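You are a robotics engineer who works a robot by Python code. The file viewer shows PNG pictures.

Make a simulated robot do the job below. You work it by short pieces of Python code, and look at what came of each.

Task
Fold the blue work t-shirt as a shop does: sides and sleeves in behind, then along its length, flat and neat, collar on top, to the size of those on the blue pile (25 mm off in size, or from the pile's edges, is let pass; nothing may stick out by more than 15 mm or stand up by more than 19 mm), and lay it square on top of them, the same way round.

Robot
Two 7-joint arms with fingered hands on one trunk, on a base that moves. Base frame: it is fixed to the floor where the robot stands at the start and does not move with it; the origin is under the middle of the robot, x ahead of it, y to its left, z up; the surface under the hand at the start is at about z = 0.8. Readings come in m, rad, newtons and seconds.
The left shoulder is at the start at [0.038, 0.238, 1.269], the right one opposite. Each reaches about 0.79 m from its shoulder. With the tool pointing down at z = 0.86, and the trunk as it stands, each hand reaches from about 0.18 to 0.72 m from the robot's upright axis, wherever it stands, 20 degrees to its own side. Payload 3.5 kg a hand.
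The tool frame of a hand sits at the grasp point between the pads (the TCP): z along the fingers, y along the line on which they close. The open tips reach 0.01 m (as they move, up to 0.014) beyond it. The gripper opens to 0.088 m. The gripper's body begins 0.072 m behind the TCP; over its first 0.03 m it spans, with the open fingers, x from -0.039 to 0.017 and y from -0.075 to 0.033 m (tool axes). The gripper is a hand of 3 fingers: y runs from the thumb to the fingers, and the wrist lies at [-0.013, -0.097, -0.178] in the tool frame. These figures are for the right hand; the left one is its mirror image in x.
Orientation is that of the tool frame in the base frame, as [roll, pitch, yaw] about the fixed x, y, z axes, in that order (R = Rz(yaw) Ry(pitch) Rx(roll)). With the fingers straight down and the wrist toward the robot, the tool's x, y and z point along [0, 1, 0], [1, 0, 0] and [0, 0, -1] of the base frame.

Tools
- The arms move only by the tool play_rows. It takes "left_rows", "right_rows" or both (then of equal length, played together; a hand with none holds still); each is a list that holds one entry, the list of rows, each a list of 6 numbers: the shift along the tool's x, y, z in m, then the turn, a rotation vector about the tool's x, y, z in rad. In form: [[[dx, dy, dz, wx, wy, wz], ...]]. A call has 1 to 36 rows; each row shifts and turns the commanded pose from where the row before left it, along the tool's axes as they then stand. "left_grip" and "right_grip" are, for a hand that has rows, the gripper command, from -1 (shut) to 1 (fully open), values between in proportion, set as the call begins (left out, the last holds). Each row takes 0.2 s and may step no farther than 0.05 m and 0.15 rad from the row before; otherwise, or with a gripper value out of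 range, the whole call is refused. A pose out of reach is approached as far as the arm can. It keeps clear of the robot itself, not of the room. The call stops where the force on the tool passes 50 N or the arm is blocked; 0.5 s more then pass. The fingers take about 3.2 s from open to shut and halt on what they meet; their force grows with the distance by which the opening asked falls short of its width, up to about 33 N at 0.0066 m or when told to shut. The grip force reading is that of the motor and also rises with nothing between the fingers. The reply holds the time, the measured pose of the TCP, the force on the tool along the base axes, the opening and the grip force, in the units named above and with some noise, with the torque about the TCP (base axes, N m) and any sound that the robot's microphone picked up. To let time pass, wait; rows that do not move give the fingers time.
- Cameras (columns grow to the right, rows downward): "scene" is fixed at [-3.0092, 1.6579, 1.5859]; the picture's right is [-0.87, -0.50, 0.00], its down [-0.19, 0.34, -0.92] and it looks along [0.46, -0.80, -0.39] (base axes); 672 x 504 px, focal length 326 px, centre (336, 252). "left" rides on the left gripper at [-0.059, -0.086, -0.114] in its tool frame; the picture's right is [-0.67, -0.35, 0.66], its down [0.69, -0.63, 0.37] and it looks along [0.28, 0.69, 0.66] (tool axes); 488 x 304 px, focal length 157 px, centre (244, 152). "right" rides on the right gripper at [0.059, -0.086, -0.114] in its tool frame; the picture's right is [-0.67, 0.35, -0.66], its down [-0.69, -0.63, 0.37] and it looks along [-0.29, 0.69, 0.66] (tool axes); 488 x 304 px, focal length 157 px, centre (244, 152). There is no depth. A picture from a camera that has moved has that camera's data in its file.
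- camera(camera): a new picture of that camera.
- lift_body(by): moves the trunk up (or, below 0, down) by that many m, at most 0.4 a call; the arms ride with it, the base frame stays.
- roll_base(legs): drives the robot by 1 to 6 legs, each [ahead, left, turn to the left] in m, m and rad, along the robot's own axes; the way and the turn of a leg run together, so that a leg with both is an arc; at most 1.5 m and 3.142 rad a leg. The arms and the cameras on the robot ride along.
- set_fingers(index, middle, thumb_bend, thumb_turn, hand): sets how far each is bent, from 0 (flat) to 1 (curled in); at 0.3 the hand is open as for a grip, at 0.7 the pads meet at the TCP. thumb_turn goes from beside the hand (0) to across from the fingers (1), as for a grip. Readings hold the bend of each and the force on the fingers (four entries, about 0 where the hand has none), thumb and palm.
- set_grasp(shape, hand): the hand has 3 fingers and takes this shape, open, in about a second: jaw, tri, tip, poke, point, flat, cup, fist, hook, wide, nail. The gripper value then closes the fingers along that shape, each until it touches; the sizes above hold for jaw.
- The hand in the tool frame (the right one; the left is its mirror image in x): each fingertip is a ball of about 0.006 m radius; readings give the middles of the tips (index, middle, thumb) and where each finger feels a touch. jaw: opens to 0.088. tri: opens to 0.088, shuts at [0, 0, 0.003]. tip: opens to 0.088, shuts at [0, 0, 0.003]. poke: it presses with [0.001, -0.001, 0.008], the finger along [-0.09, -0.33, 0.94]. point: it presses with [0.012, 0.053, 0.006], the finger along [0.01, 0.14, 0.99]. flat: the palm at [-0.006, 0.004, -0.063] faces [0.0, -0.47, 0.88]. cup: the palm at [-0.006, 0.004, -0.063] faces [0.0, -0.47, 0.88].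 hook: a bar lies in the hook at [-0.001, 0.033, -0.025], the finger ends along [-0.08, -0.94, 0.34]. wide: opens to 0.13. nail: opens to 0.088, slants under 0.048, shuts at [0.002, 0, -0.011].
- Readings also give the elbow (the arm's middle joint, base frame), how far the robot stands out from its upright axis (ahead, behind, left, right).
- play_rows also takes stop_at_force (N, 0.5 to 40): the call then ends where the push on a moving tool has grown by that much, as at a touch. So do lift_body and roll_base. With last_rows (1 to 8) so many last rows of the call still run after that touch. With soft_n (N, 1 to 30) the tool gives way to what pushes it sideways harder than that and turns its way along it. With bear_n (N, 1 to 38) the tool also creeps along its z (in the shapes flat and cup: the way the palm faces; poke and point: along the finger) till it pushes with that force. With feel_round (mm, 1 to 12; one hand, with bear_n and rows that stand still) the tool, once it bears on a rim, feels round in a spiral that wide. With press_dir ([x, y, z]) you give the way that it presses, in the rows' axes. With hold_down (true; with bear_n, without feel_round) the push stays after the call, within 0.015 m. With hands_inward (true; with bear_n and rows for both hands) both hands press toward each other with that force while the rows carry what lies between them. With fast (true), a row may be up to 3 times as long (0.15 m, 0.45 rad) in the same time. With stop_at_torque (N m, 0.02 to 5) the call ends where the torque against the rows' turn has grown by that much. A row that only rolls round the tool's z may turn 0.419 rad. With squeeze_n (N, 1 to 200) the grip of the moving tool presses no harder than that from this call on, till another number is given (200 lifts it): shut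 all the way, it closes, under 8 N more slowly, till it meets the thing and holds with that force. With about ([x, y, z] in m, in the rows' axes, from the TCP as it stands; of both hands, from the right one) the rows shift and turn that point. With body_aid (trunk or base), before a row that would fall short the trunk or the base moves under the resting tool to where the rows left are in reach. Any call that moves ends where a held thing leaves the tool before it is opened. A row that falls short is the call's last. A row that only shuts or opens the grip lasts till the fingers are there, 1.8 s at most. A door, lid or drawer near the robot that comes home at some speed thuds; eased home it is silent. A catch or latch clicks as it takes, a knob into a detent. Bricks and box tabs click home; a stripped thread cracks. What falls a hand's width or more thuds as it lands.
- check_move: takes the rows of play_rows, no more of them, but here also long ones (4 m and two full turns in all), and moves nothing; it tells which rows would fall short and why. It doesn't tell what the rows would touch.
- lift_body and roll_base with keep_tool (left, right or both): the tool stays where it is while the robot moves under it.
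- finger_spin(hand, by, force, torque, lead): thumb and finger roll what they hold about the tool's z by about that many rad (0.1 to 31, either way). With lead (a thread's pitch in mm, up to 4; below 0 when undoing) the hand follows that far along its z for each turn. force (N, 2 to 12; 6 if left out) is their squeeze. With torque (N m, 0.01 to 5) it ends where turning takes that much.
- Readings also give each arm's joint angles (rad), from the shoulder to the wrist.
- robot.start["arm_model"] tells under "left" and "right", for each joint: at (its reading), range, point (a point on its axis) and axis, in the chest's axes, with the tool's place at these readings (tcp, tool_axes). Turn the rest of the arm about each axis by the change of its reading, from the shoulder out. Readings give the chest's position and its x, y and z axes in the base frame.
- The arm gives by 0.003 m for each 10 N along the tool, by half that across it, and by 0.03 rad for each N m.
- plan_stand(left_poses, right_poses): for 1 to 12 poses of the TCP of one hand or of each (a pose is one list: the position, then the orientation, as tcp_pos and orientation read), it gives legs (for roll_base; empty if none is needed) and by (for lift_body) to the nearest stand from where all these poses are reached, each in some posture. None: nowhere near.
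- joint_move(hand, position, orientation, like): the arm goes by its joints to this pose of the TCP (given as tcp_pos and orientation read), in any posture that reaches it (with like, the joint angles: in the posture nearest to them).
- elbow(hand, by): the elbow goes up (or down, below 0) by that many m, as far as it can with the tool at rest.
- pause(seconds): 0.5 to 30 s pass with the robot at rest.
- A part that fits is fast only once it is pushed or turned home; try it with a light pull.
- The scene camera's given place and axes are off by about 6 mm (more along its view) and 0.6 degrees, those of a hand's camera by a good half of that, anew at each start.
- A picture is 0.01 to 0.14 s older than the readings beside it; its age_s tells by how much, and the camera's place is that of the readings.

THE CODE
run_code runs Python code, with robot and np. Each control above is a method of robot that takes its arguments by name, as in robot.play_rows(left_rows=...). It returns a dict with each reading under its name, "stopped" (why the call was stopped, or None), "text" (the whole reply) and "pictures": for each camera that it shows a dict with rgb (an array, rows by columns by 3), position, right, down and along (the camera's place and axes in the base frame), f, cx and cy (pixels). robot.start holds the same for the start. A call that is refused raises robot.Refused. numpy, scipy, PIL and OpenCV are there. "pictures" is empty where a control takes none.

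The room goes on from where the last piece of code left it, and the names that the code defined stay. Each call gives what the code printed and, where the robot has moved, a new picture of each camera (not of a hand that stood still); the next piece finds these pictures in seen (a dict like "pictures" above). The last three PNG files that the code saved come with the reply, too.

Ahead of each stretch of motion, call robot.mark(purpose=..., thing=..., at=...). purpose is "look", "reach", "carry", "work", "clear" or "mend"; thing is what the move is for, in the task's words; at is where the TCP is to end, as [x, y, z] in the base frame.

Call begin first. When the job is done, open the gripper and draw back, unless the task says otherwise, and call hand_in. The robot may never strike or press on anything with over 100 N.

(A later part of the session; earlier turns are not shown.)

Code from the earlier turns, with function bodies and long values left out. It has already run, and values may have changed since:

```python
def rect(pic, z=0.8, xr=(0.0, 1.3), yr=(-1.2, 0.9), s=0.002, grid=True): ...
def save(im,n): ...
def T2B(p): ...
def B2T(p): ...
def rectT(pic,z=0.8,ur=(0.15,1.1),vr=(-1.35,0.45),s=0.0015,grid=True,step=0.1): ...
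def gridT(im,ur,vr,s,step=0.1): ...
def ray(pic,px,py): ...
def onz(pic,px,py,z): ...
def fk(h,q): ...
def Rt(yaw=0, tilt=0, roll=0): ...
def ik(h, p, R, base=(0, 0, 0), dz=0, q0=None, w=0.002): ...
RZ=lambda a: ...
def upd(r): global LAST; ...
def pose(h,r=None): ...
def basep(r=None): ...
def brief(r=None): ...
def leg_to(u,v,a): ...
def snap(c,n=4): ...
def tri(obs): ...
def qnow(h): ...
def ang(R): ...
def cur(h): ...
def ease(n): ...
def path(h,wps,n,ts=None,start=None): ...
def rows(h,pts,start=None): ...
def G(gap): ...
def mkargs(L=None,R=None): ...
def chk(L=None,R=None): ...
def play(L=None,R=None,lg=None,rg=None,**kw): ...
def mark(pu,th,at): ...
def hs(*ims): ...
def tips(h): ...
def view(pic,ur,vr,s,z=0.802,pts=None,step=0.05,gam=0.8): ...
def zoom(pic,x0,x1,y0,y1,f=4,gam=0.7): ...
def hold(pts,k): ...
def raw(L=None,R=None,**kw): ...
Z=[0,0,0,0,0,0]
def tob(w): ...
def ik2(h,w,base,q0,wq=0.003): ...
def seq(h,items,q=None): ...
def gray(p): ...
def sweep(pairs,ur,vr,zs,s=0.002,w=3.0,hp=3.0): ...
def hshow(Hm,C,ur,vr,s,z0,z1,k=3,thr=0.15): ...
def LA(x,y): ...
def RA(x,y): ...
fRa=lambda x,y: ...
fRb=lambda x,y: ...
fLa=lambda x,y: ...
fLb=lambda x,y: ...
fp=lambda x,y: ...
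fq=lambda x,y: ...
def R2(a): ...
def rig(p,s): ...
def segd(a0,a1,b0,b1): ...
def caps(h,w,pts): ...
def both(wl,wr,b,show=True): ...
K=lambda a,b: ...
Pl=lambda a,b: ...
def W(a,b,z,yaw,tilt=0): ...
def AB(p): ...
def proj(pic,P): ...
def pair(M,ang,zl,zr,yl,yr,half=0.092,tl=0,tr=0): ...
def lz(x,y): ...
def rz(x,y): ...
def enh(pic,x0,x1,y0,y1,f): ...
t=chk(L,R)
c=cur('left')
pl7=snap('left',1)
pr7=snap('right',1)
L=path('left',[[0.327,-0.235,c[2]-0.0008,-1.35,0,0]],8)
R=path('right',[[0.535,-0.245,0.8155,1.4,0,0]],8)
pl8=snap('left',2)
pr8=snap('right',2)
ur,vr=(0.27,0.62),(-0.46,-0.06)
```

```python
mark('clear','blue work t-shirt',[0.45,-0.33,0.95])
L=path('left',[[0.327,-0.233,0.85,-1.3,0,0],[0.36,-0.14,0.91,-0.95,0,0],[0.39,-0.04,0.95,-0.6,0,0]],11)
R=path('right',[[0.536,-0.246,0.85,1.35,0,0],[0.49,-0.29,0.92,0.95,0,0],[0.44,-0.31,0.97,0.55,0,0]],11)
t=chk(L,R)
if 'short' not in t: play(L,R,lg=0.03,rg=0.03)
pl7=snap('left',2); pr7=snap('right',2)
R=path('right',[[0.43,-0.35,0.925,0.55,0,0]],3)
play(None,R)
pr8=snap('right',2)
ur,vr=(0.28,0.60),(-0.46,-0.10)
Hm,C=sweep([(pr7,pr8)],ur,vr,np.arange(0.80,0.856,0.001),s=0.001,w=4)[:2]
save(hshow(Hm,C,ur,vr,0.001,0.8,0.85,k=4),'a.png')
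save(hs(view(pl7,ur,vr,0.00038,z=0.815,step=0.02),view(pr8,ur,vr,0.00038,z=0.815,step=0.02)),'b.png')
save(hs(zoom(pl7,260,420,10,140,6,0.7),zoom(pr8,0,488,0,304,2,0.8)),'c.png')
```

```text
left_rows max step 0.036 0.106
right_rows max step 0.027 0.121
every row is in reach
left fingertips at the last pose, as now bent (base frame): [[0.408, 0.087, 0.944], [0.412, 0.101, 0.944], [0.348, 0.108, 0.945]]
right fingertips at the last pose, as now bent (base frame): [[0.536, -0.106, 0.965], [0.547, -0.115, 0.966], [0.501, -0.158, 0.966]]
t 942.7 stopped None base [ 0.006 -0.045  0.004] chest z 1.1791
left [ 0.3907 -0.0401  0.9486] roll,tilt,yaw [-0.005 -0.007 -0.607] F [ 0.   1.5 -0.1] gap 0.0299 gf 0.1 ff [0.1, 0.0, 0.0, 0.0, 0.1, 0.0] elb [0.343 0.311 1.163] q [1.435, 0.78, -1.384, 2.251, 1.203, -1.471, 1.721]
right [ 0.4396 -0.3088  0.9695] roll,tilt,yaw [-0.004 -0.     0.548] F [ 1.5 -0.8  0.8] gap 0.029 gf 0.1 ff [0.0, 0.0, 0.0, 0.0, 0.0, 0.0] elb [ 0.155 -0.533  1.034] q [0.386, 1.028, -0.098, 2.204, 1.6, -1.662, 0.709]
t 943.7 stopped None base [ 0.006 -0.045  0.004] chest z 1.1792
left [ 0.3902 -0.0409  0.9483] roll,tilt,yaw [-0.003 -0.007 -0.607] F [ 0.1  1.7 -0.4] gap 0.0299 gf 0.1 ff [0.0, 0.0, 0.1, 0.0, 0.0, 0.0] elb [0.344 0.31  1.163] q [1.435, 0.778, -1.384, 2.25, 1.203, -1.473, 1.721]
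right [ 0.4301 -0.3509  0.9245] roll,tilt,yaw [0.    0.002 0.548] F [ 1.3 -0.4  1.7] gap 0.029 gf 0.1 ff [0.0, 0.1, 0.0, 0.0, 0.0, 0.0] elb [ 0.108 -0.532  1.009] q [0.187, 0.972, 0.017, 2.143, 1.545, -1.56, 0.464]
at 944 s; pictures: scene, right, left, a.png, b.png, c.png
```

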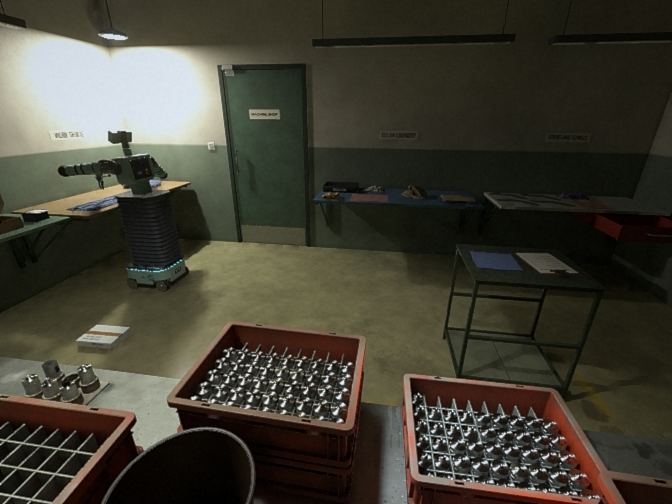

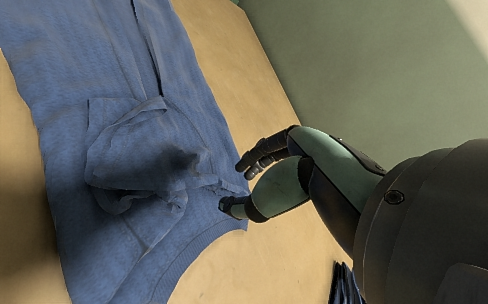

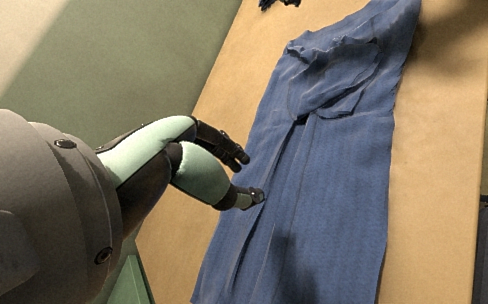

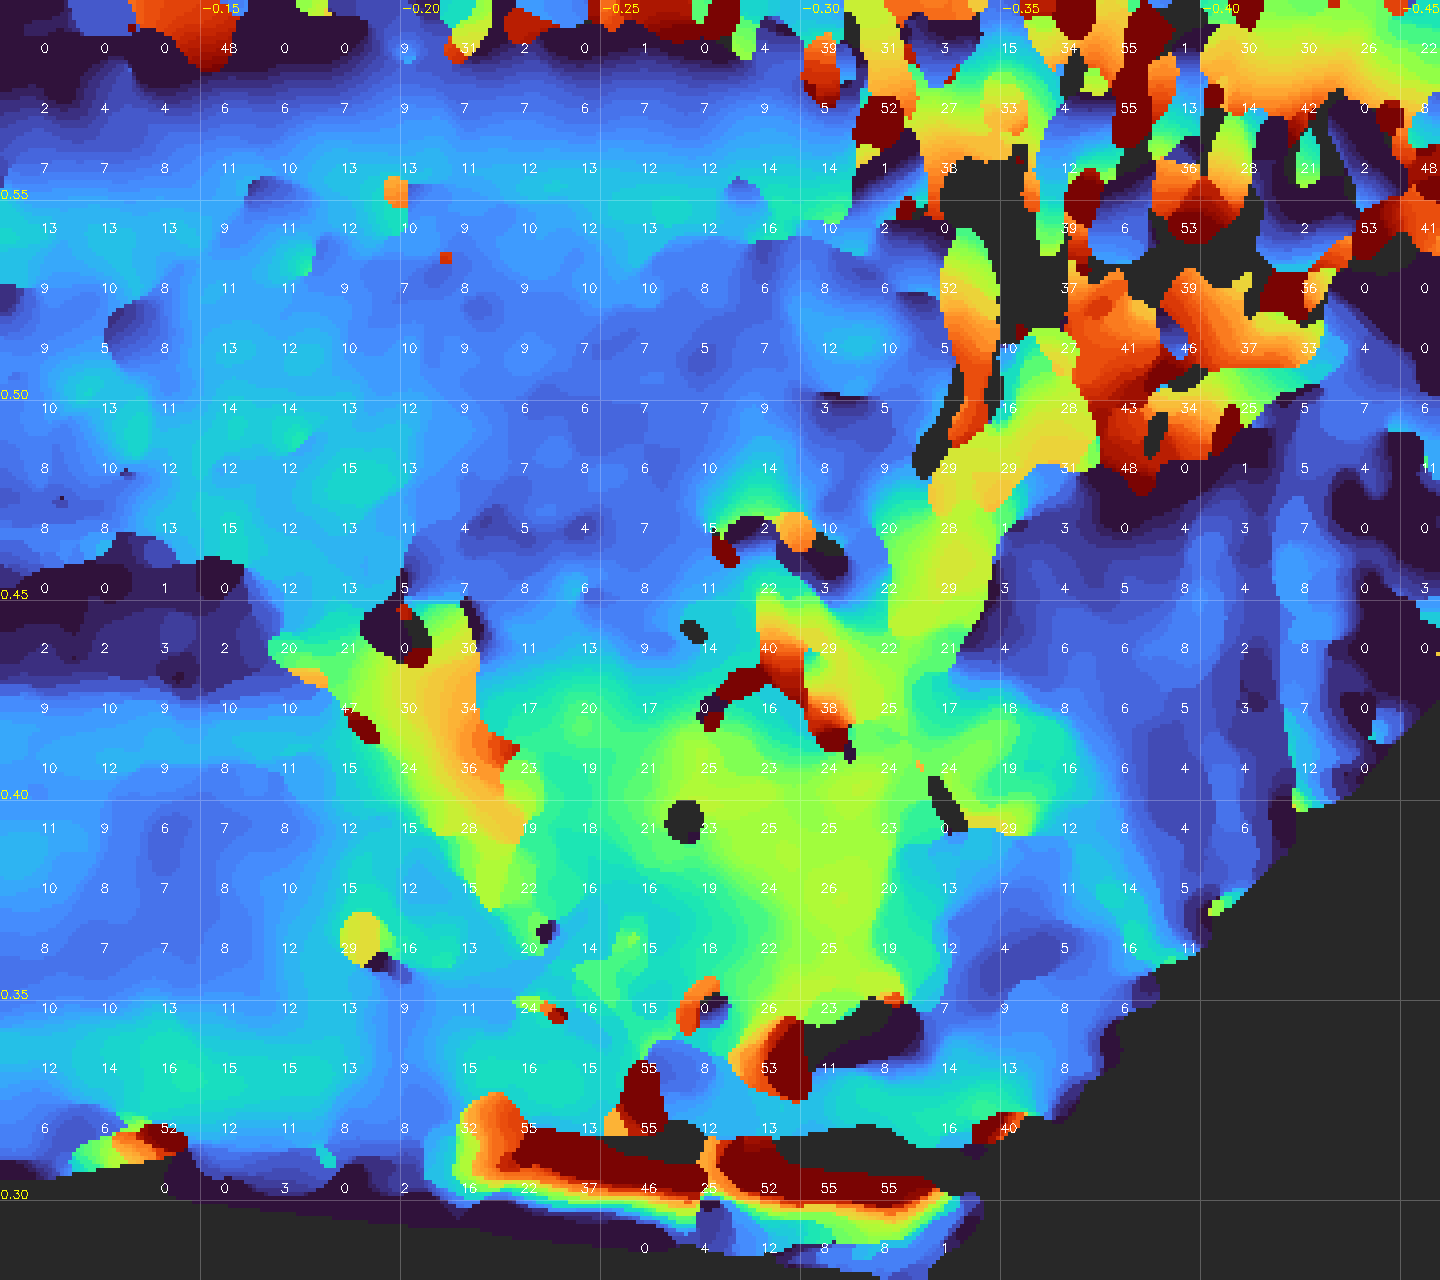

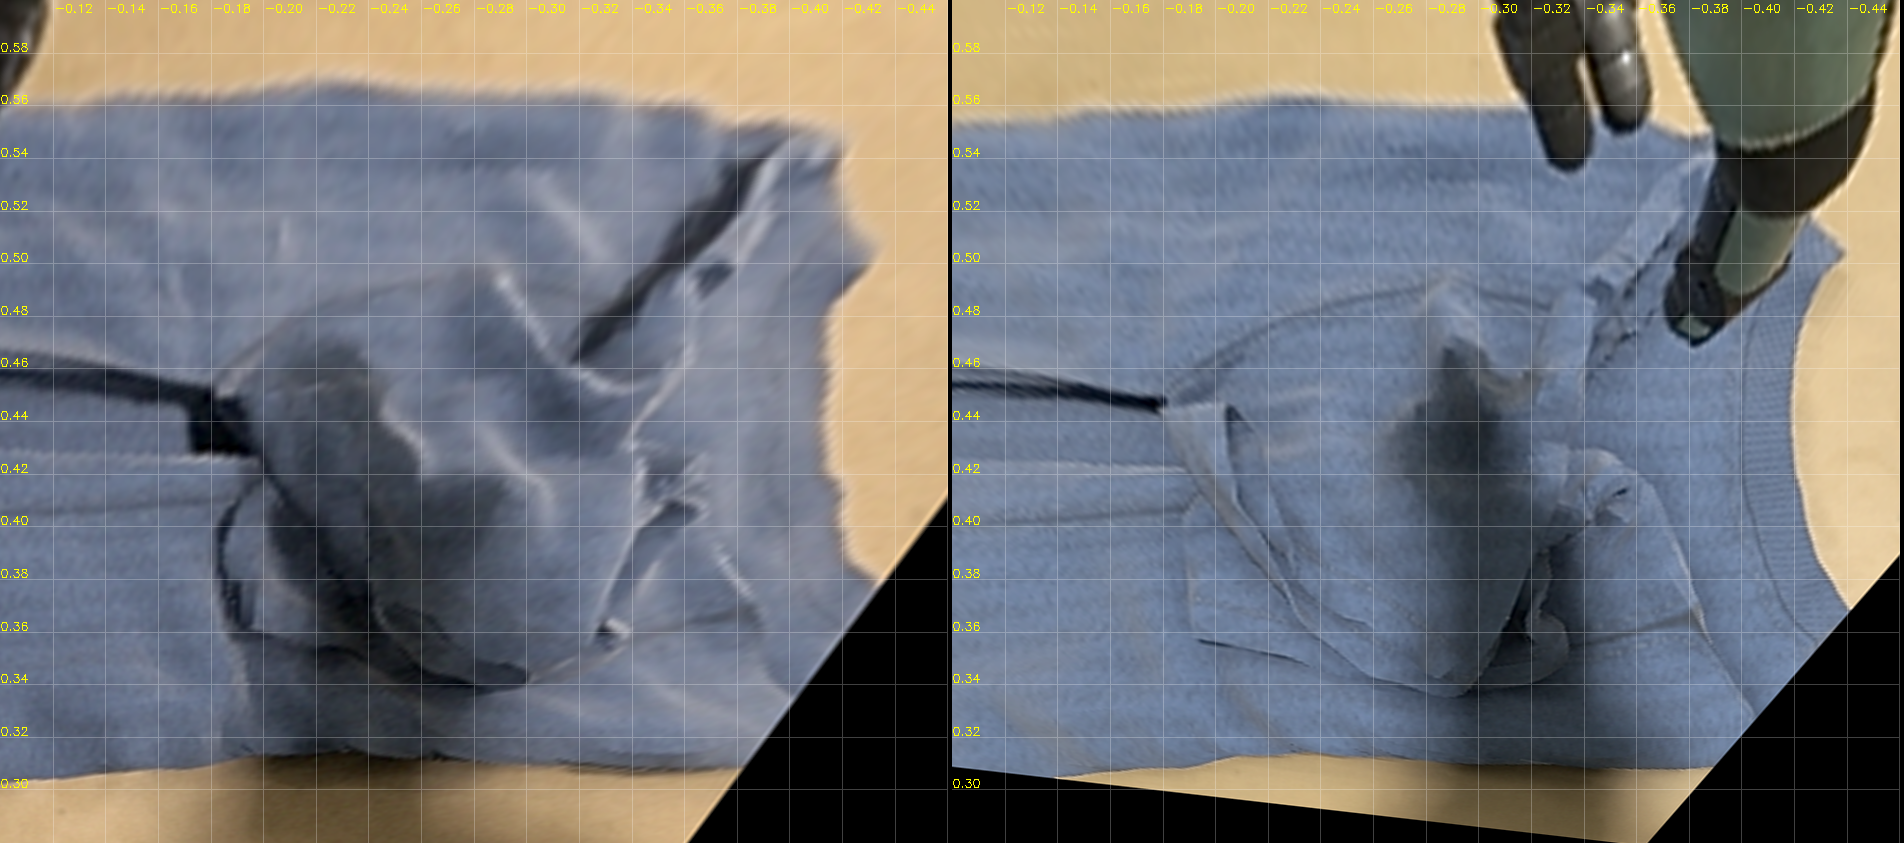

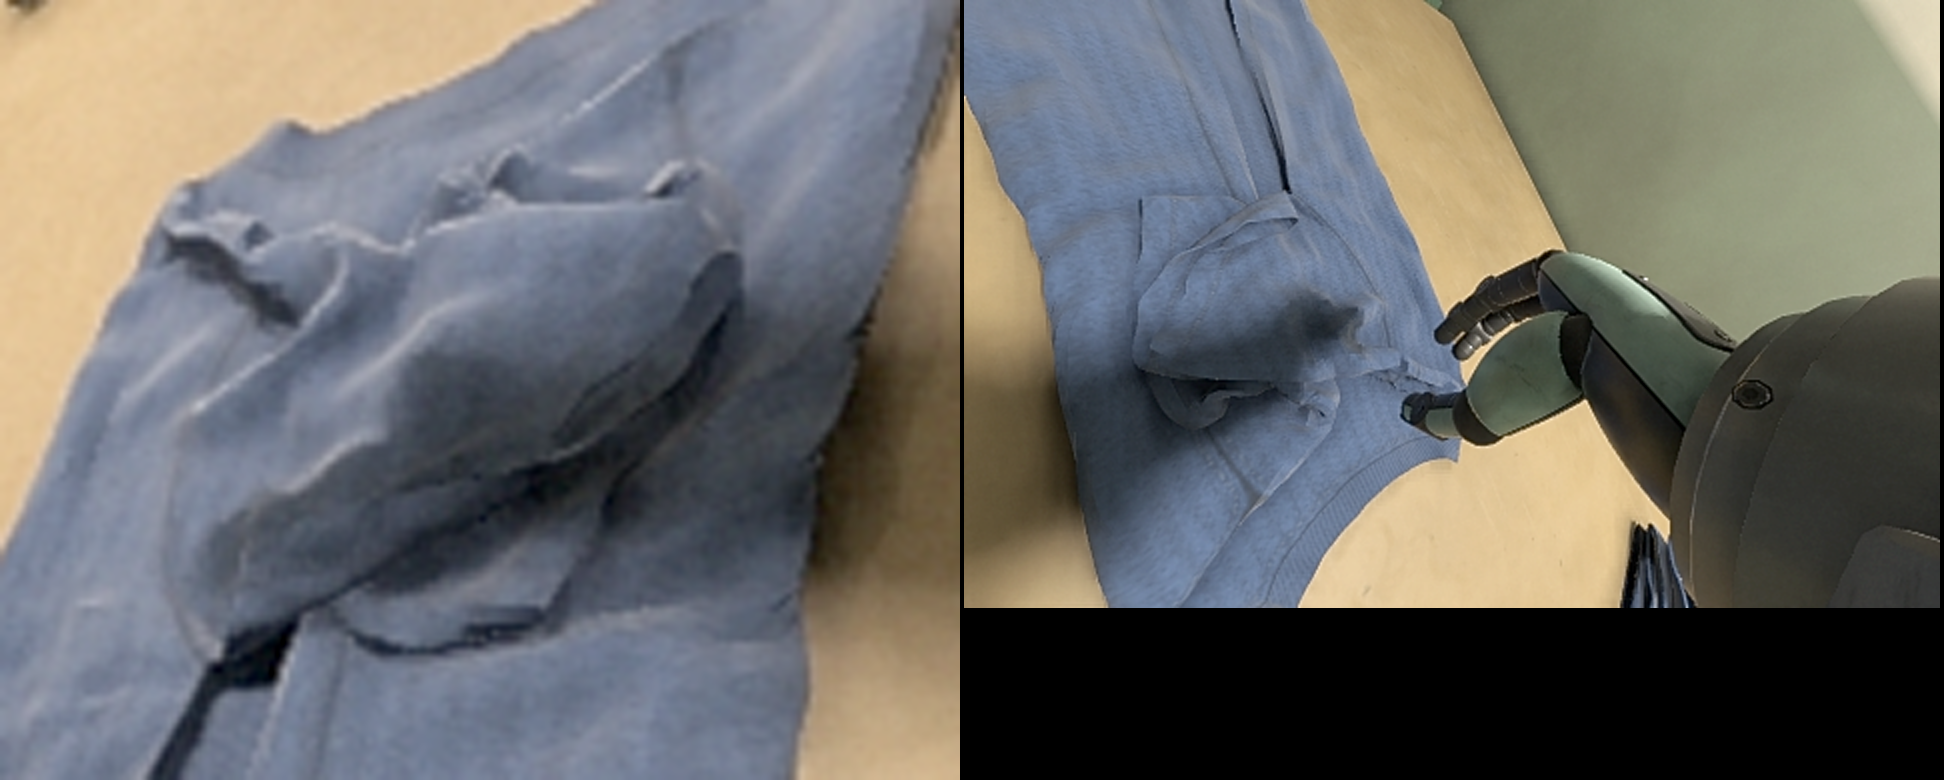

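```python
mark('work','far sleeve of the blue work t-shirt',[0.39,-0.16,0.826])
R=path('right',[[0.49,-0.315,0.875,0.0,0,0],[0.503,-0.308,0.835,-0.3,0,0],[0.502,-0.316,0.8195,-0.3,0,0],[0.488,-0.352,0.8190,-0.3,0,0],[0.474,-0.388,0.8190,-0.3,0,0],[0.468,-0.395,0.84,-0.3,0,0],[0.45,-0.34,0.885,0.1,0,0]],26)
t=chk(None,R)
if 'short' not in t:
    play(None,R,rg=0.034)
    pr7=snap('right',1); pl7=snap('left',1)
    R=path('right',[[0.432,-0.262,0.855,0.5,0,0],[0.425,-0.248,0.8285,0.55,0,0],[0.408,-0.21,0.828,0.55,0,0],[0.39,-0.168,0.825,0.55,0,0],[0.39,-0.155,0.85,0.55,0,0],[0.42,-0.20,0.95,0.55,0,0]],22)
    t=chk(None,R)
    if 'short' not in t: play(None,R,rg=0.026)
pl8=snap('left',2); pr8=snap('right',2)
ur,vr=(0.28,0.60),(-0.46,-0.10)
save(hs(view(pl7,ur,vr,0.00038,z=0.815,step=0.02),view(pr7,ur,vr,0.00038,z=0.815,step=0.02)),'a.png')
save(hs(view(pl8,ur,vr,0.00038,z=0.815,step=0.02),view(pr8,ur,vr,0.00038,z=0.815,step=0.02)),'b.png')
save(hs(zoom(pl8,260,420,10,140,6,0.7),zoom(pr8,0,488,0,304,2,0.8)),'c.png')
```

```text
right_rows max step 0.025 0.122
every row is in reach
right fingertips at the last pose, as now bent (base frame): [[0.556, -0.145, 0.882], [0.563, -0.157, 0.882], [0.521, -0.168, 0.882]]
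t 949.4 stopped None base [ 0.006 -0.045  0.004] chest z 1.1794
left [ 0.3902 -0.0407  0.9482] roll,tilt,yaw [-0.003 -0.007 -0.607] F [ 0.1  1.7 -0.3] gap 0.0299 gf 0.1 ff [0.0, 0.0, 0.0, 0.1, 0.0, 0.0] elb [0.344 0.31  1.163] q [1.435, 0.777, -1.386, 2.25, 1.201, -1.473, 1.721]
right [ 0.4496 -0.3393  0.8853] roll,tilt,yaw [-0.003 -0.004  0.096] F [1.6 0.5 0.9] gap 0.0328 gf 0.0 ff [0.1, 0.1, 0.1, 0.0, 0.1, 0.0] elb [ 0.12  -0.506  0.982] q [0.229, 0.862, -0.164, 2.161, 1.112, -1.639, 1.016]
right_rows max step 0.026 0.058
every row is in reach
right fingertips at the last pose, as now bent (base frame): [[0.473, -0.018, 0.947], [0.484, -0.026, 0.947], [0.448, -0.058, 0.947]]
t 954.2 stopped None base [ 0.006 -0.045  0.004] chest z 1.1801
left [ 0.3902 -0.0404  0.9482] roll,tilt,yaw [-0.005 -0.007 -0.607] F [0.4 1.1 0.1] gap 0.0299 gf 0.0 ff [0.0, 0.0, 0.0, 0.0, 0.0, 0.0] elb [0.344 0.31  1.163] q [1.431, 0.777, -1.386, 2.25, 1.199, -1.471, 1.721]
right [ 0.4192 -0.2004  0.9505] roll,tilt,yaw [ 0.    -0.002  0.555] F [-0.1  1.9  1.9] gap 0.0273 gf 0.0 ff [0.1, 0.0, 0.0, 0.0, 0.0, 0.0] elb [ 0.199 -0.454  0.971] q [0.508, 0.689, -0.316, 2.32, 1.41, -1.984, 1.035]
at 954 s; pictures: scene, right, a.png, b.png, c.png
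```

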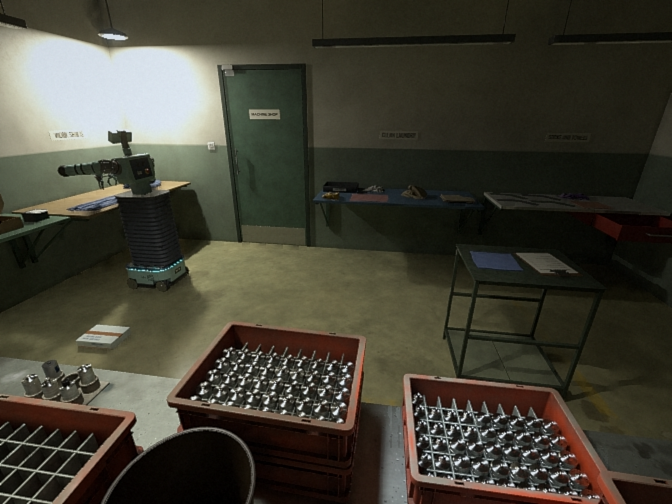

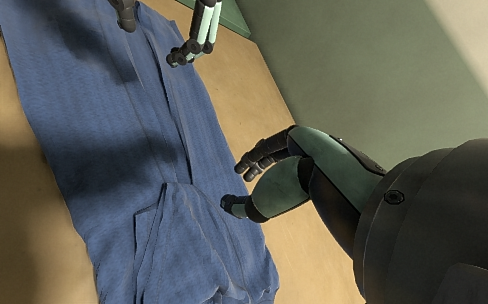

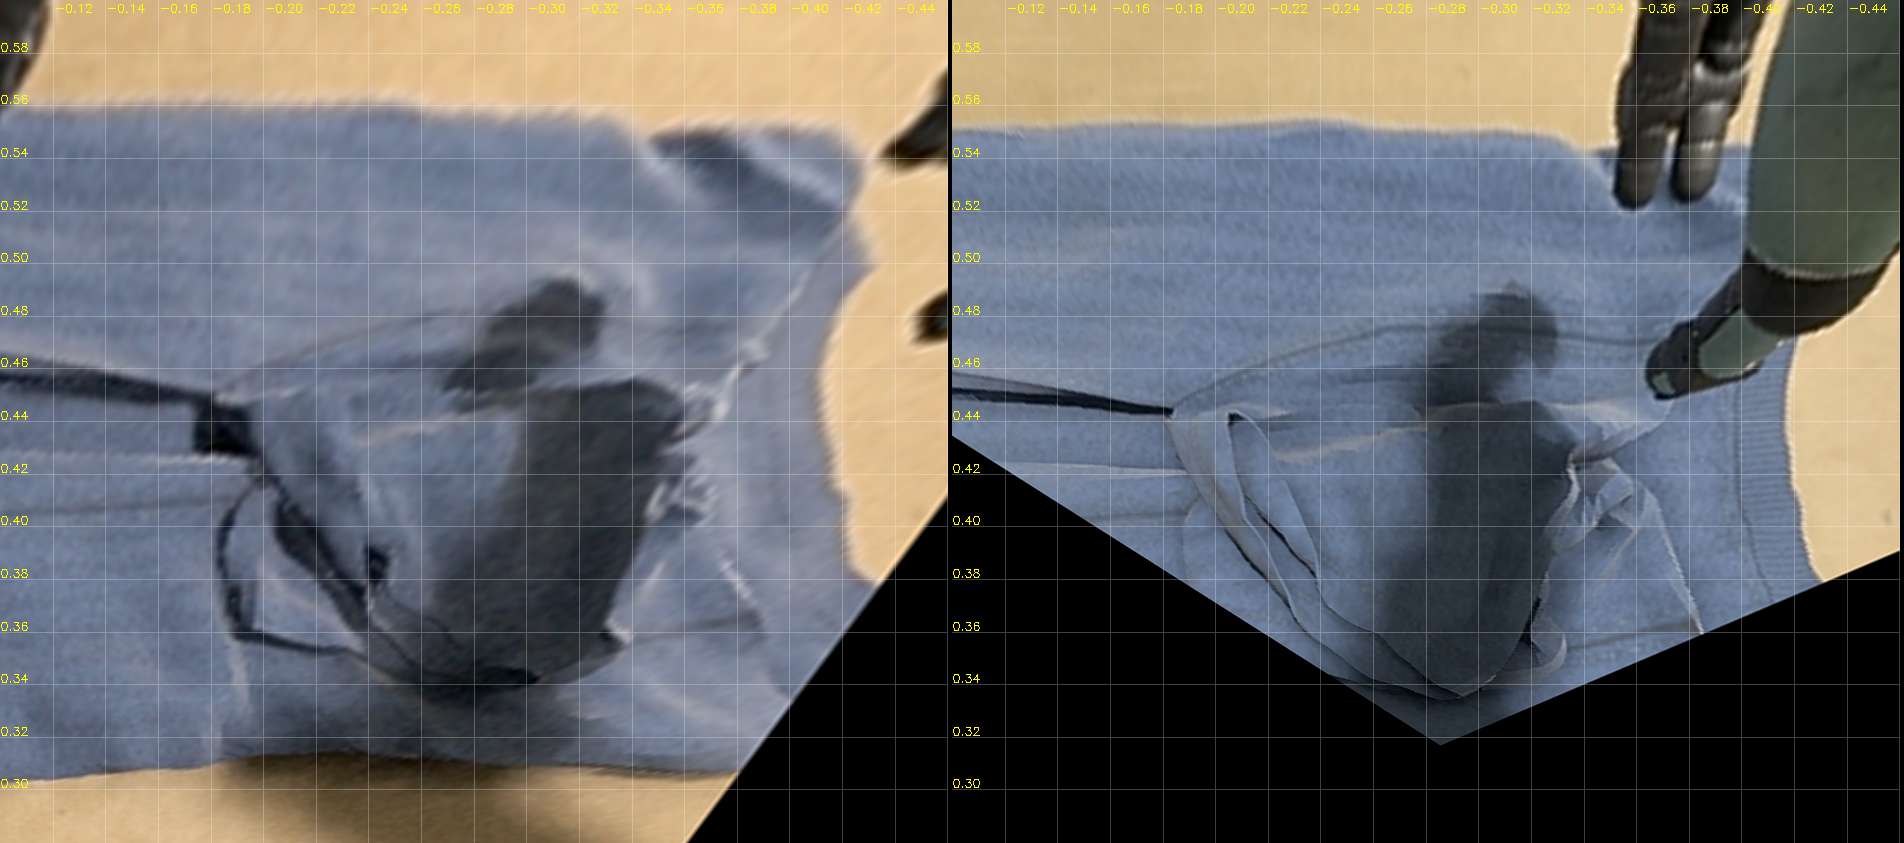

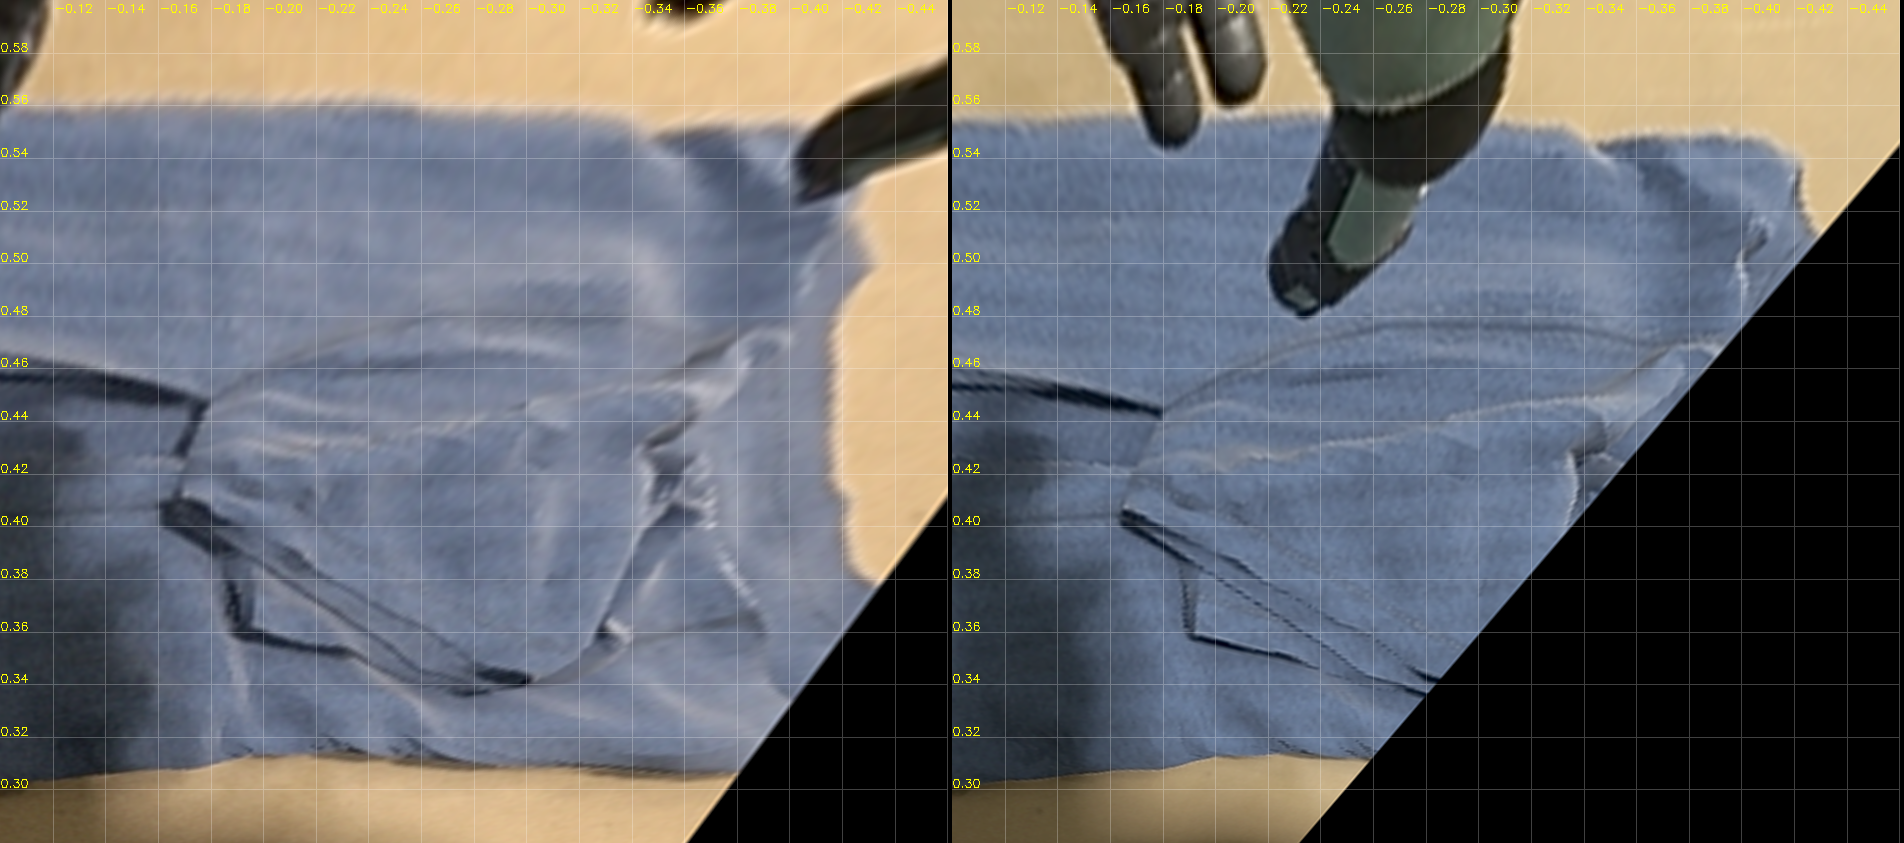

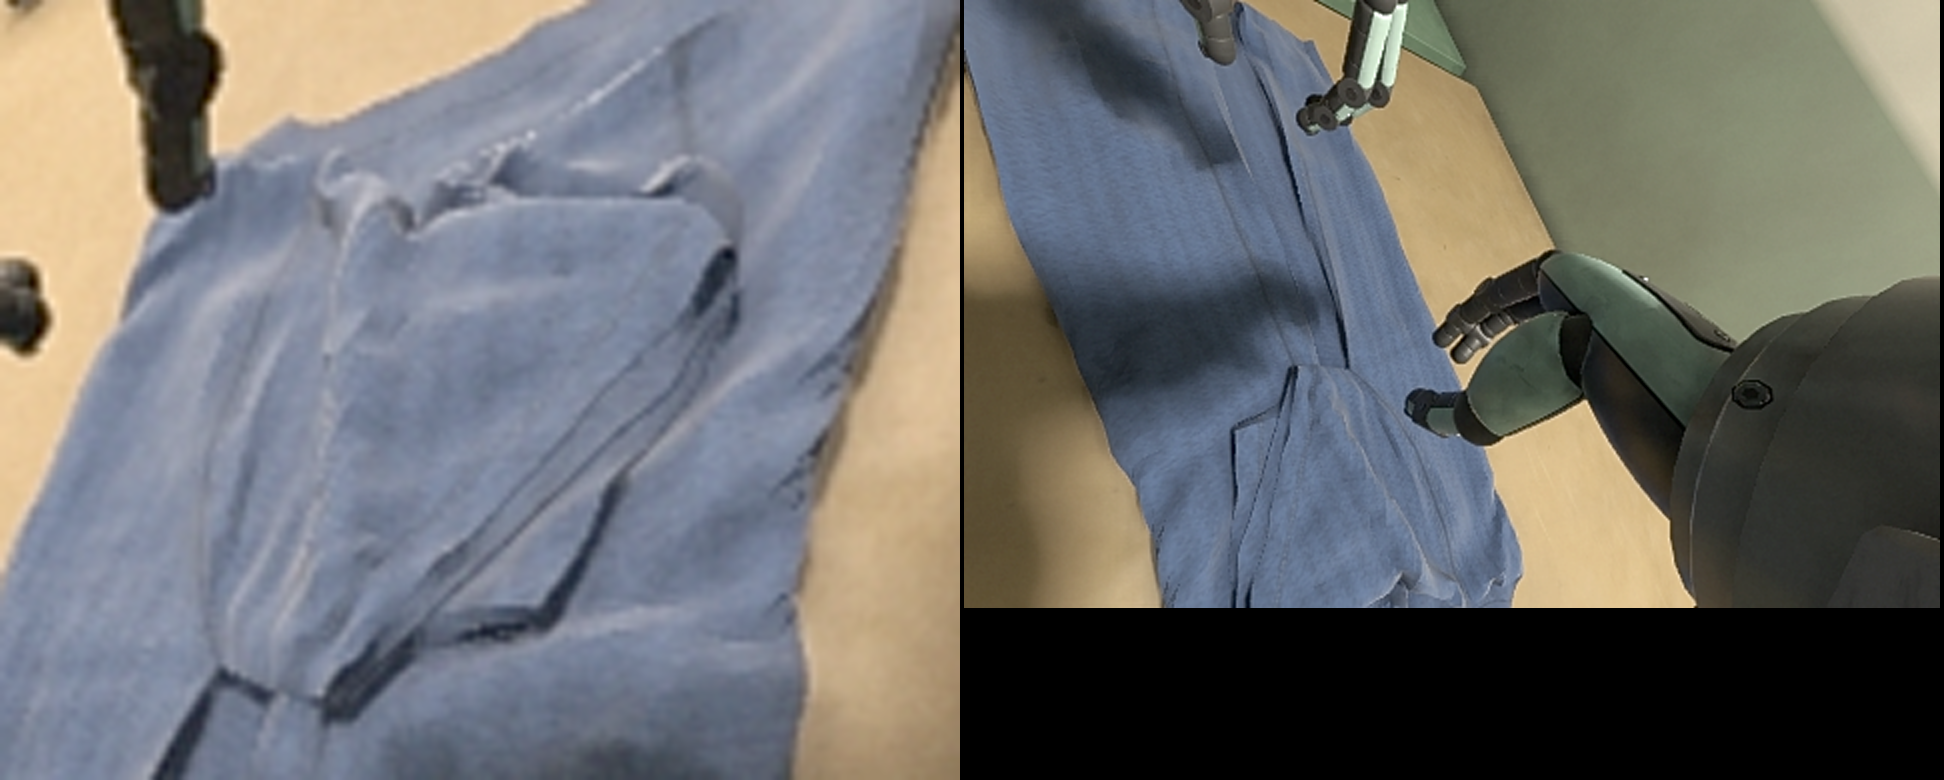

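```python
mark('work','far side of the blue work t-shirt',[0.54,-0.14,0.816])
L=path('left',[[0.35,-0.13,0.90,-1.0,0,0],[0.329,-0.215,0.85,-1.35,0,0],[0.328,-0.22,0.8165,-1.35,0,0]],13)
R=path('right',[[0.465,-0.29,0.91,1.0,0,0],[0.487,-0.322,0.85,1.4,0,0],[0.488,-0.325,0.8185,1.4,0,0]],13)
t=chk(L,R)
if 'short' not in t:
    play(L,R,lg=0.05,rg=0.05)
    raw([[0,0,.001,0,0,0]]*1+[Z]*3,None,bear_n=5.5)
    R=path('right',[[0.490,-0.325,0.8150,1.4,0,0],[0.515,-0.325,0.8150,1.4,0,0],[0.548,-0.325,0.8155,1.4,0,0],[0.548,-0.31,0.845,1.4,0,0],[0.50,-0.20,0.85,1.4,0,0],[0.478,-0.155,0.835,1.4,0,0]],22)
    t=chk(None,R)
    print(both([0.328,-0.22,0.8165,-1.35,0,0],[0.478,-0.15,0.816,1.4,0,0],(0.006,-0.045,0)))
```

```text
left_rows max step 0.027 0.111
right_rows max step 0.02 0.138
every row is in reach
left fingertips at the last pose, as now bent (base frame): [[0.392, -0.11, 0.813], [0.404, -0.102, 0.813], [0.373, -0.071, 0.814]]
right fingertips at the last pose, as now bent (base frame): [[0.563, -0.113, 0.815], [0.576, -0.11, 0.815], [0.575, -0.149, 0.816]]
t 957.3 stopped None base [ 0.006 -0.045  0.004] chest z 1.1793
left [ 0.3283 -0.2197  0.8162] roll,tilt,yaw [-0.002 -0.006 -1.347] F [-0.8  0.6  1.2] gap 0.049 gf 0.1 ff [0.0, 0.0, 0.0, 0.0, 0.1, 0.1] elb [0.342 0.155 1.069] q [1.316, 0.188, -1.553, 1.632, 1.058, -0.913, 0.826]
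right [ 0.4874 -0.3241  0.8175] roll,tilt,yaw [-0.003  0.006  1.401] F [0.7 0.2 3.9] gap 0.049 gf 0.0 ff [0.0, 0.0, 0.0, 0.0, 0.2, 0.0] elb [ 0.196 -0.443  0.96 ] q [0.487, 0.618, -0.073, 1.445, 1.857, -1.89, -0.599]
t 958.6 stopped None base [ 0.006 -0.045  0.004] chest z 1.1793
left [ 0.3285 -0.2202  0.8139] roll,tilt,yaw [-0.002  0.    -1.347] F [-2.2  1.6  5.3] gap 0.0499 gf 0.0 ff [0.1, 0.0, 0.0, 0.1, 0.1, 0.0] elb [0.341 0.156 1.067] q [1.309, 0.185, -1.555, 1.625, 1.049, -0.902, 0.819]
right [ 0.4872 -0.3239  0.818 ] roll,tilt,yaw [-0.005  0.006  1.4  ] F [0.7 0.2 3.8] gap 0.049 gf 0.1 ff [0.0, 0.0, 0.1, 0.0, 0.1, 0.0] elb [ 0.196 -0.443  0.96 ] q [0.487, 0.62, -0.073, 1.445, 1.857, -1.89, -0.597]
right_rows max step 0.02 0.008
every row is in reach
right fingertips at the last pose, as now bent (base frame): [[0.492, 0.053, 0.831], [0.506, 0.056, 0.831], [0.509, -0.007, 0.832]]
[ 0.33 -0.22  0.82 -1.35  0.    0.  ] [ 0.48 -0.15  0.82  1.4   0.    0.  ] (0.006, -0.045, 0) err 0 0 clear 18 elbow q 1.62 1.57
(np.float64(6.369190016324988e-08), np.float64(8.64628411158895e-08), np.float64(0.017957539347566526))
at 959 s; pictures: scene, right, left
```

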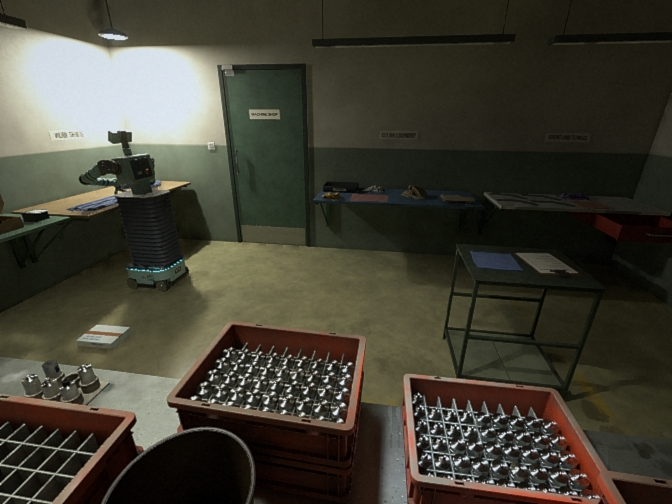

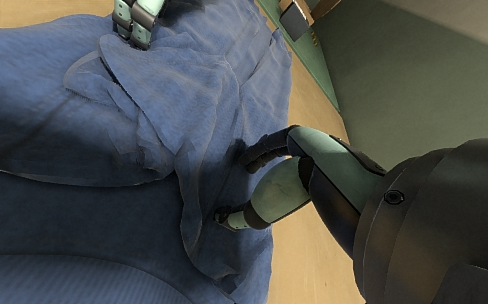

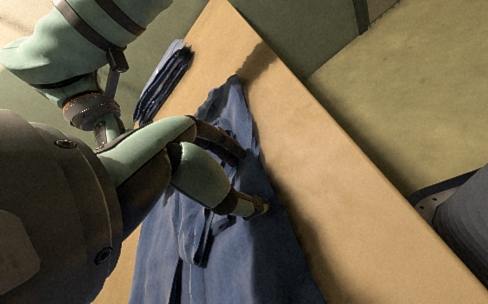

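```python
R=path('right',[[0.490,-0.325,0.8150,1.4,0,0],[0.515,-0.325,0.8150,1.4,0,0],[0.546,-0.325,0.8155,1.4,0,0],[0.548,-0.32,0.85,1.35,0,0],[0.52,-0.29,0.885,1.2,0,0]],17)
t=chk(None,R)
if 'short' not in t: play(None,R)
pl8=snap('left',1); pr8=snap('right',2)
ur,vr=(0.28,0.62),(-0.46,0.2)
save(view(pr8,ur,vr,0.0004,z=0.812,step=0.02),'b.png')
save(hs(zoom(pl8,0,488,0,304,2,0.8),zoom(pr8,0,488,0,304,2,0.8)),'c.png')
```

```text
right_rows max step 0.016 0.024
every row is in reach
right fingertips at the last pose, as now bent (base frame): [[0.585, -0.056, 0.881], [0.599, -0.056, 0.881], [0.59, -0.119, 0.882]]
t 962.4 stopped None base [ 0.006 -0.045  0.004] chest z 1.1796
left [ 0.3282 -0.2201  0.8144] roll,tilt,yaw [ 0.     0.002 -1.347] F [-1.8  3.   4.8] gap 0.0505 gf 0.2 ff [0.0, 0.1, 0.0, 0.0, 0.0, 0.1] elb [0.341 0.155 1.067] q [1.307, 0.185, -1.555, 1.627, 1.044, -0.906, 0.824]
right [ 0.5216 -0.2903  0.8847] roll,tilt,yaw [0.004 0.    1.201] F [ 1.6 -1.1  0.2] gap 0.049 gf 0.1 ff [0.1, 0.0, 0.0, 0.1, 0.0, 0.0] elb [ 0.227 -0.44   0.98 ] q [0.607, 0.637, -0.113, 1.539, 1.799, -1.855, -0.255]
at 962 s; pictures: scene, right, b.png, c.png
```

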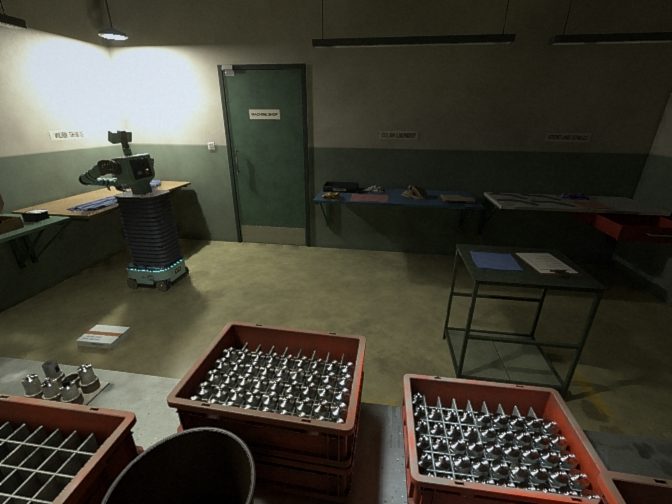

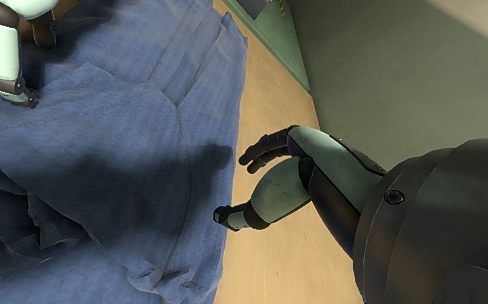

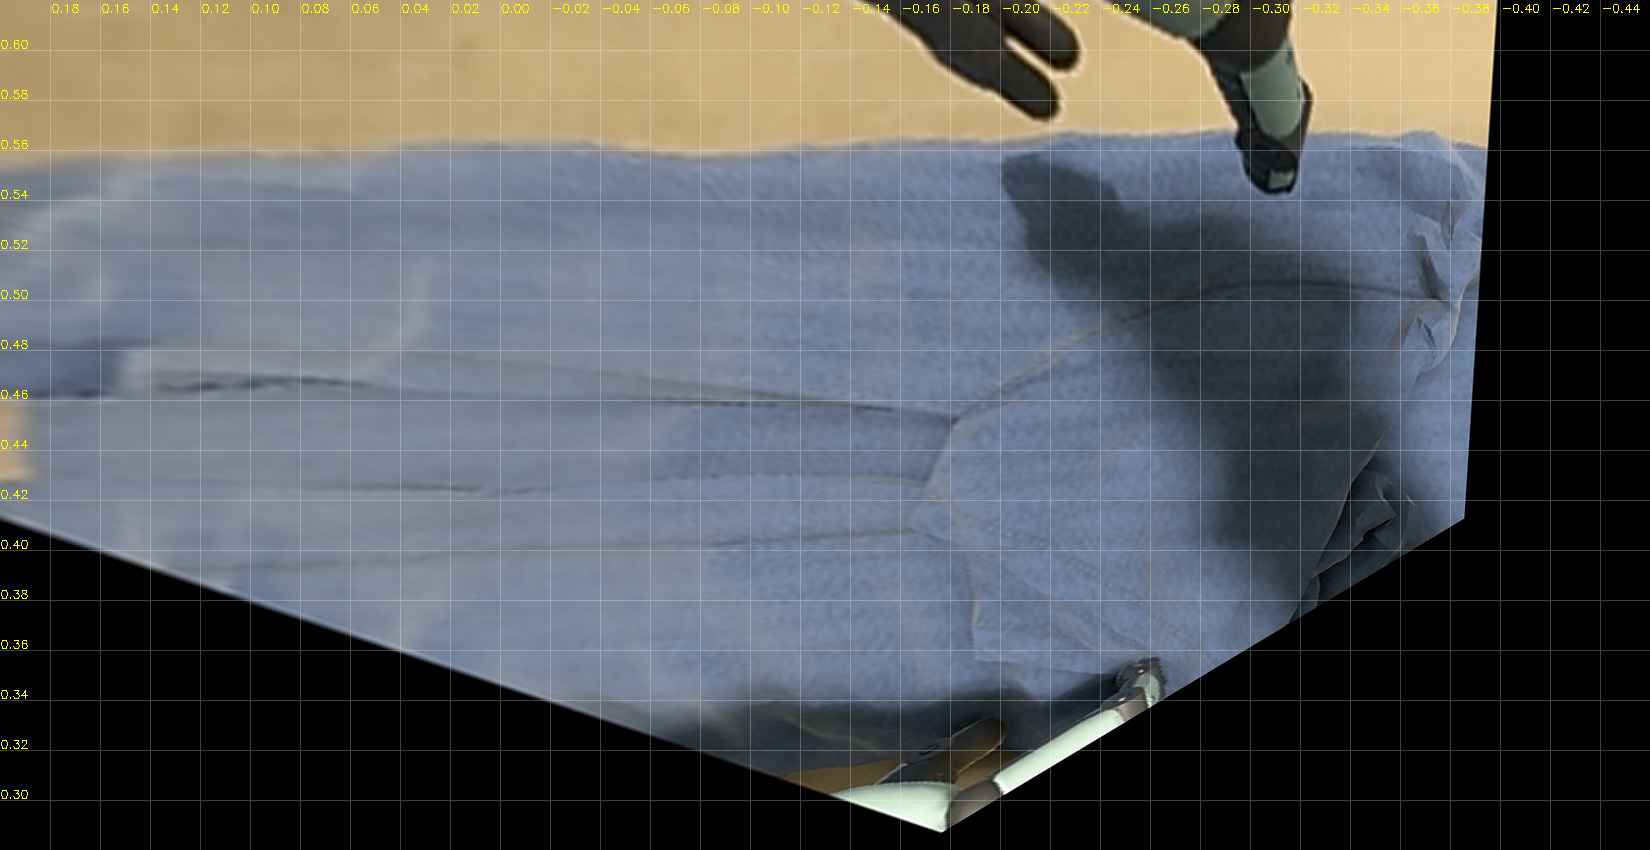

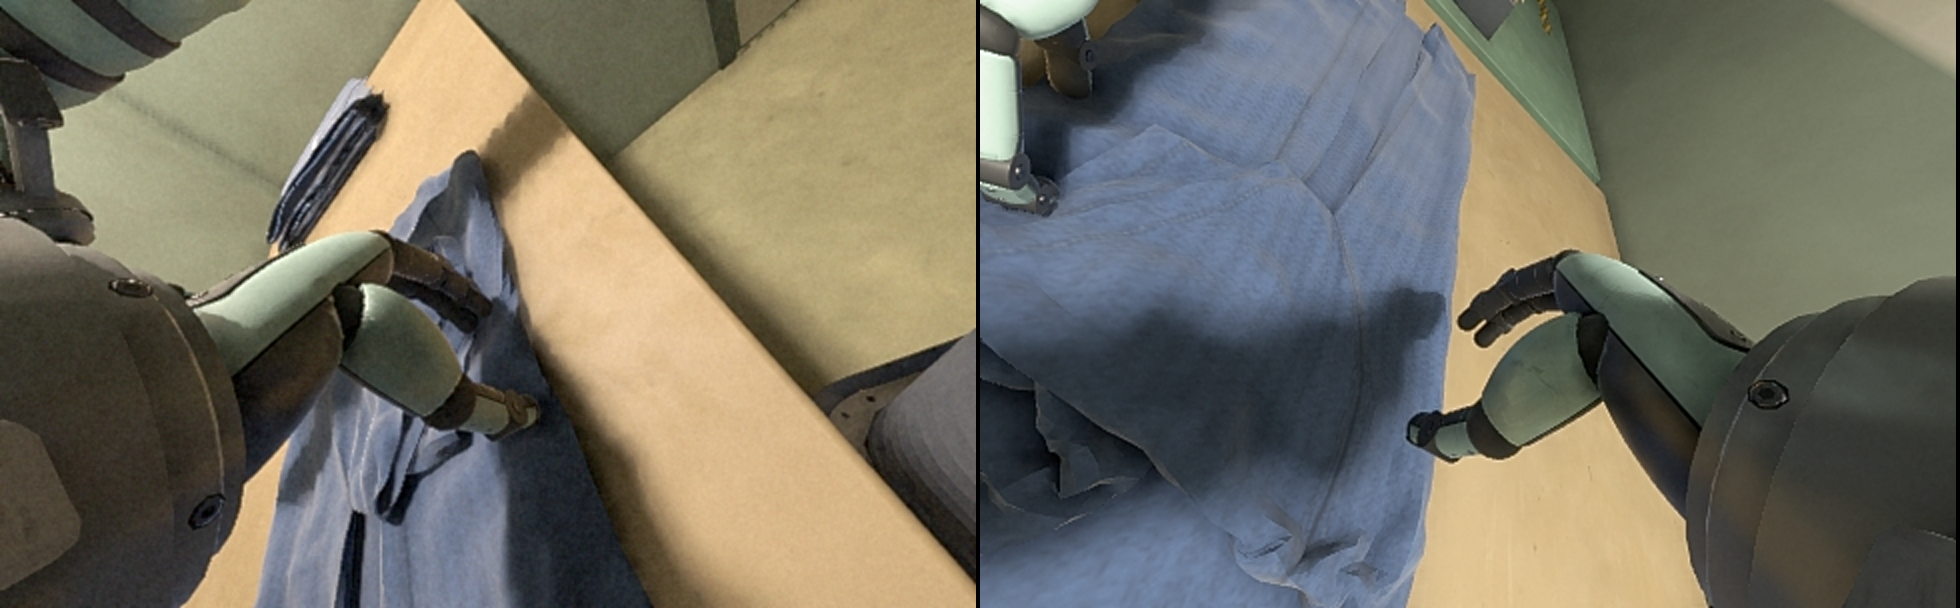

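```python
L=path('left',[[0.327,-0.215,0.845,-1.35,0,0],[0.322,-0.10,0.855,-1.35,0,0],[0.320,-0.055,0.835,-1.35,0,0],[0.320,-0.055,0.8142,-1.35,0,0]],14)
R=path('right',[[0.51,-0.26,0.885,1.25,0,0],[0.485,-0.16,0.86,1.4,0,0],[0.48,-0.132,0.835,1.4,0,0],[0.48,-0.13,0.8175,1.4,0,0]],14)
t=chk(L,R)
print(both([0.32,-0.055,0.8165,-1.35,0,0],[0.48,-0.13,0.816,1.4,0,0],(0.006,-0.045,0)))
if 'short' not in t:
    play(L,R)
    R=path('right',[[0.483,-0.13,0.8148,1.4,0,0],[0.515,-0.13,0.8148,1.4,0,0],[0.543,-0.13,0.8152,1.4,0,0],[0.546,-0.125,0.85,1.35,0,0],[0.53,-0.10,0.89,1.2,0,0]],17)
    t=chk(None,R)
    if 'short' not in t: play(None,R)
pl8=snap('left',1); pr8=snap('right',2)
ur,vr=(0.26,0.62),(-0.3,0.28)
save(view(pr8,ur,vr,0.0004,z=0.810,step=0.02),'b.png')
save(hs(zoom(pl8,0,488,0,304,2,0.8),zoom(pr8,0,488,0,304,2,0.8)),'c.png')
```

```text
left_rows max step 0.026 0.001
right_rows max step 0.019 0.033
every row is in reach
left fingertips at the last pose, as now bent (base frame): [[0.332, 0.033, 0.809], [0.344, 0.041, 0.81], [0.302, 0.089, 0.811]]
right fingertips at the last pose, as now bent (base frame): [[0.484, 0.077, 0.814], [0.498, 0.08, 0.814], [0.501, 0.017, 0.815]]
[ 0.32 -0.06  0.82 -1.35  0.    0.  ] [ 0.48 -0.13  0.82  1.4   0.    0.  ] (0.006, -0.045, 0) err 0 0 clear 107 elbow q 2.08 1.56
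(np.float64(7.762033055095849e-08), np.float64(8.878719987461665e-08), np.float64(0.10699484518421645))
t 965.6 stopped None base [ 0.006 -0.045  0.004] chest z 1.1797
left [ 0.3205 -0.054   0.8134] roll,tilt,yaw [ 0.    -0.002 -1.347] F [-1.7  2.   3.1] gap 0.0505 gf 0.1 ff [0.0, 0.1, 0.0, 0.0, 0.1, 0.0] elb [0.319 0.316 1.08 ] q [1.173, 0.714, -1.583, 2.091, 0.932, -0.848, 0.747]
right [ 0.4799 -0.1299  0.8168] roll,tilt,yaw [ 0.    -0.002  1.393] F [ 1.4 -0.2  2.9] gap 0.049 gf 0.0 ff [0.0, 0.1, 0.0, 0.0, 0.0, 0.1] elb [ 0.223 -0.357  0.935] q [0.583, 0.344, -0.347, 1.578, 1.51, -1.73, -0.291]
right_rows max step 0.015 0.025
every row is in reach
right fingertips at the last pose, as now bent (base frame): [[0.526, 0.125, 0.887], [0.54, 0.125, 0.887], [0.531, 0.062, 0.888]]
t 970.0 stopped None base [ 0.006 -0.045  0.004] chest z 1.1799
left [ 0.3205 -0.0538  0.8135] roll,tilt,yaw [ 0.    -0.002 -1.347] F [-1.8  2.2  2.7] gap 0.0508 gf 0.1 ff [0.0, 0.0, 0.1, 0.0, 0.1, 0.1] elb [0.319 0.317 1.08 ] q [1.169, 0.714, -1.583, 2.091, 0.929, -0.846, 0.747]
right [ 0.5307 -0.0996  0.8899] roll,tilt,yaw [ 0.002 -0.002  1.204] F [1.6 0.2 2.2] gap 0.049 gf 0.2 ff [0.0, 0.0, 0.0, 0.0, 0.1, 0.0] elb [ 0.275 -0.335  0.971] q [0.787, 0.316, -0.349, 1.525, 1.464, -1.756, 0.003]
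at 970 s; pictures: scene, right, left, b.png, c.png
```

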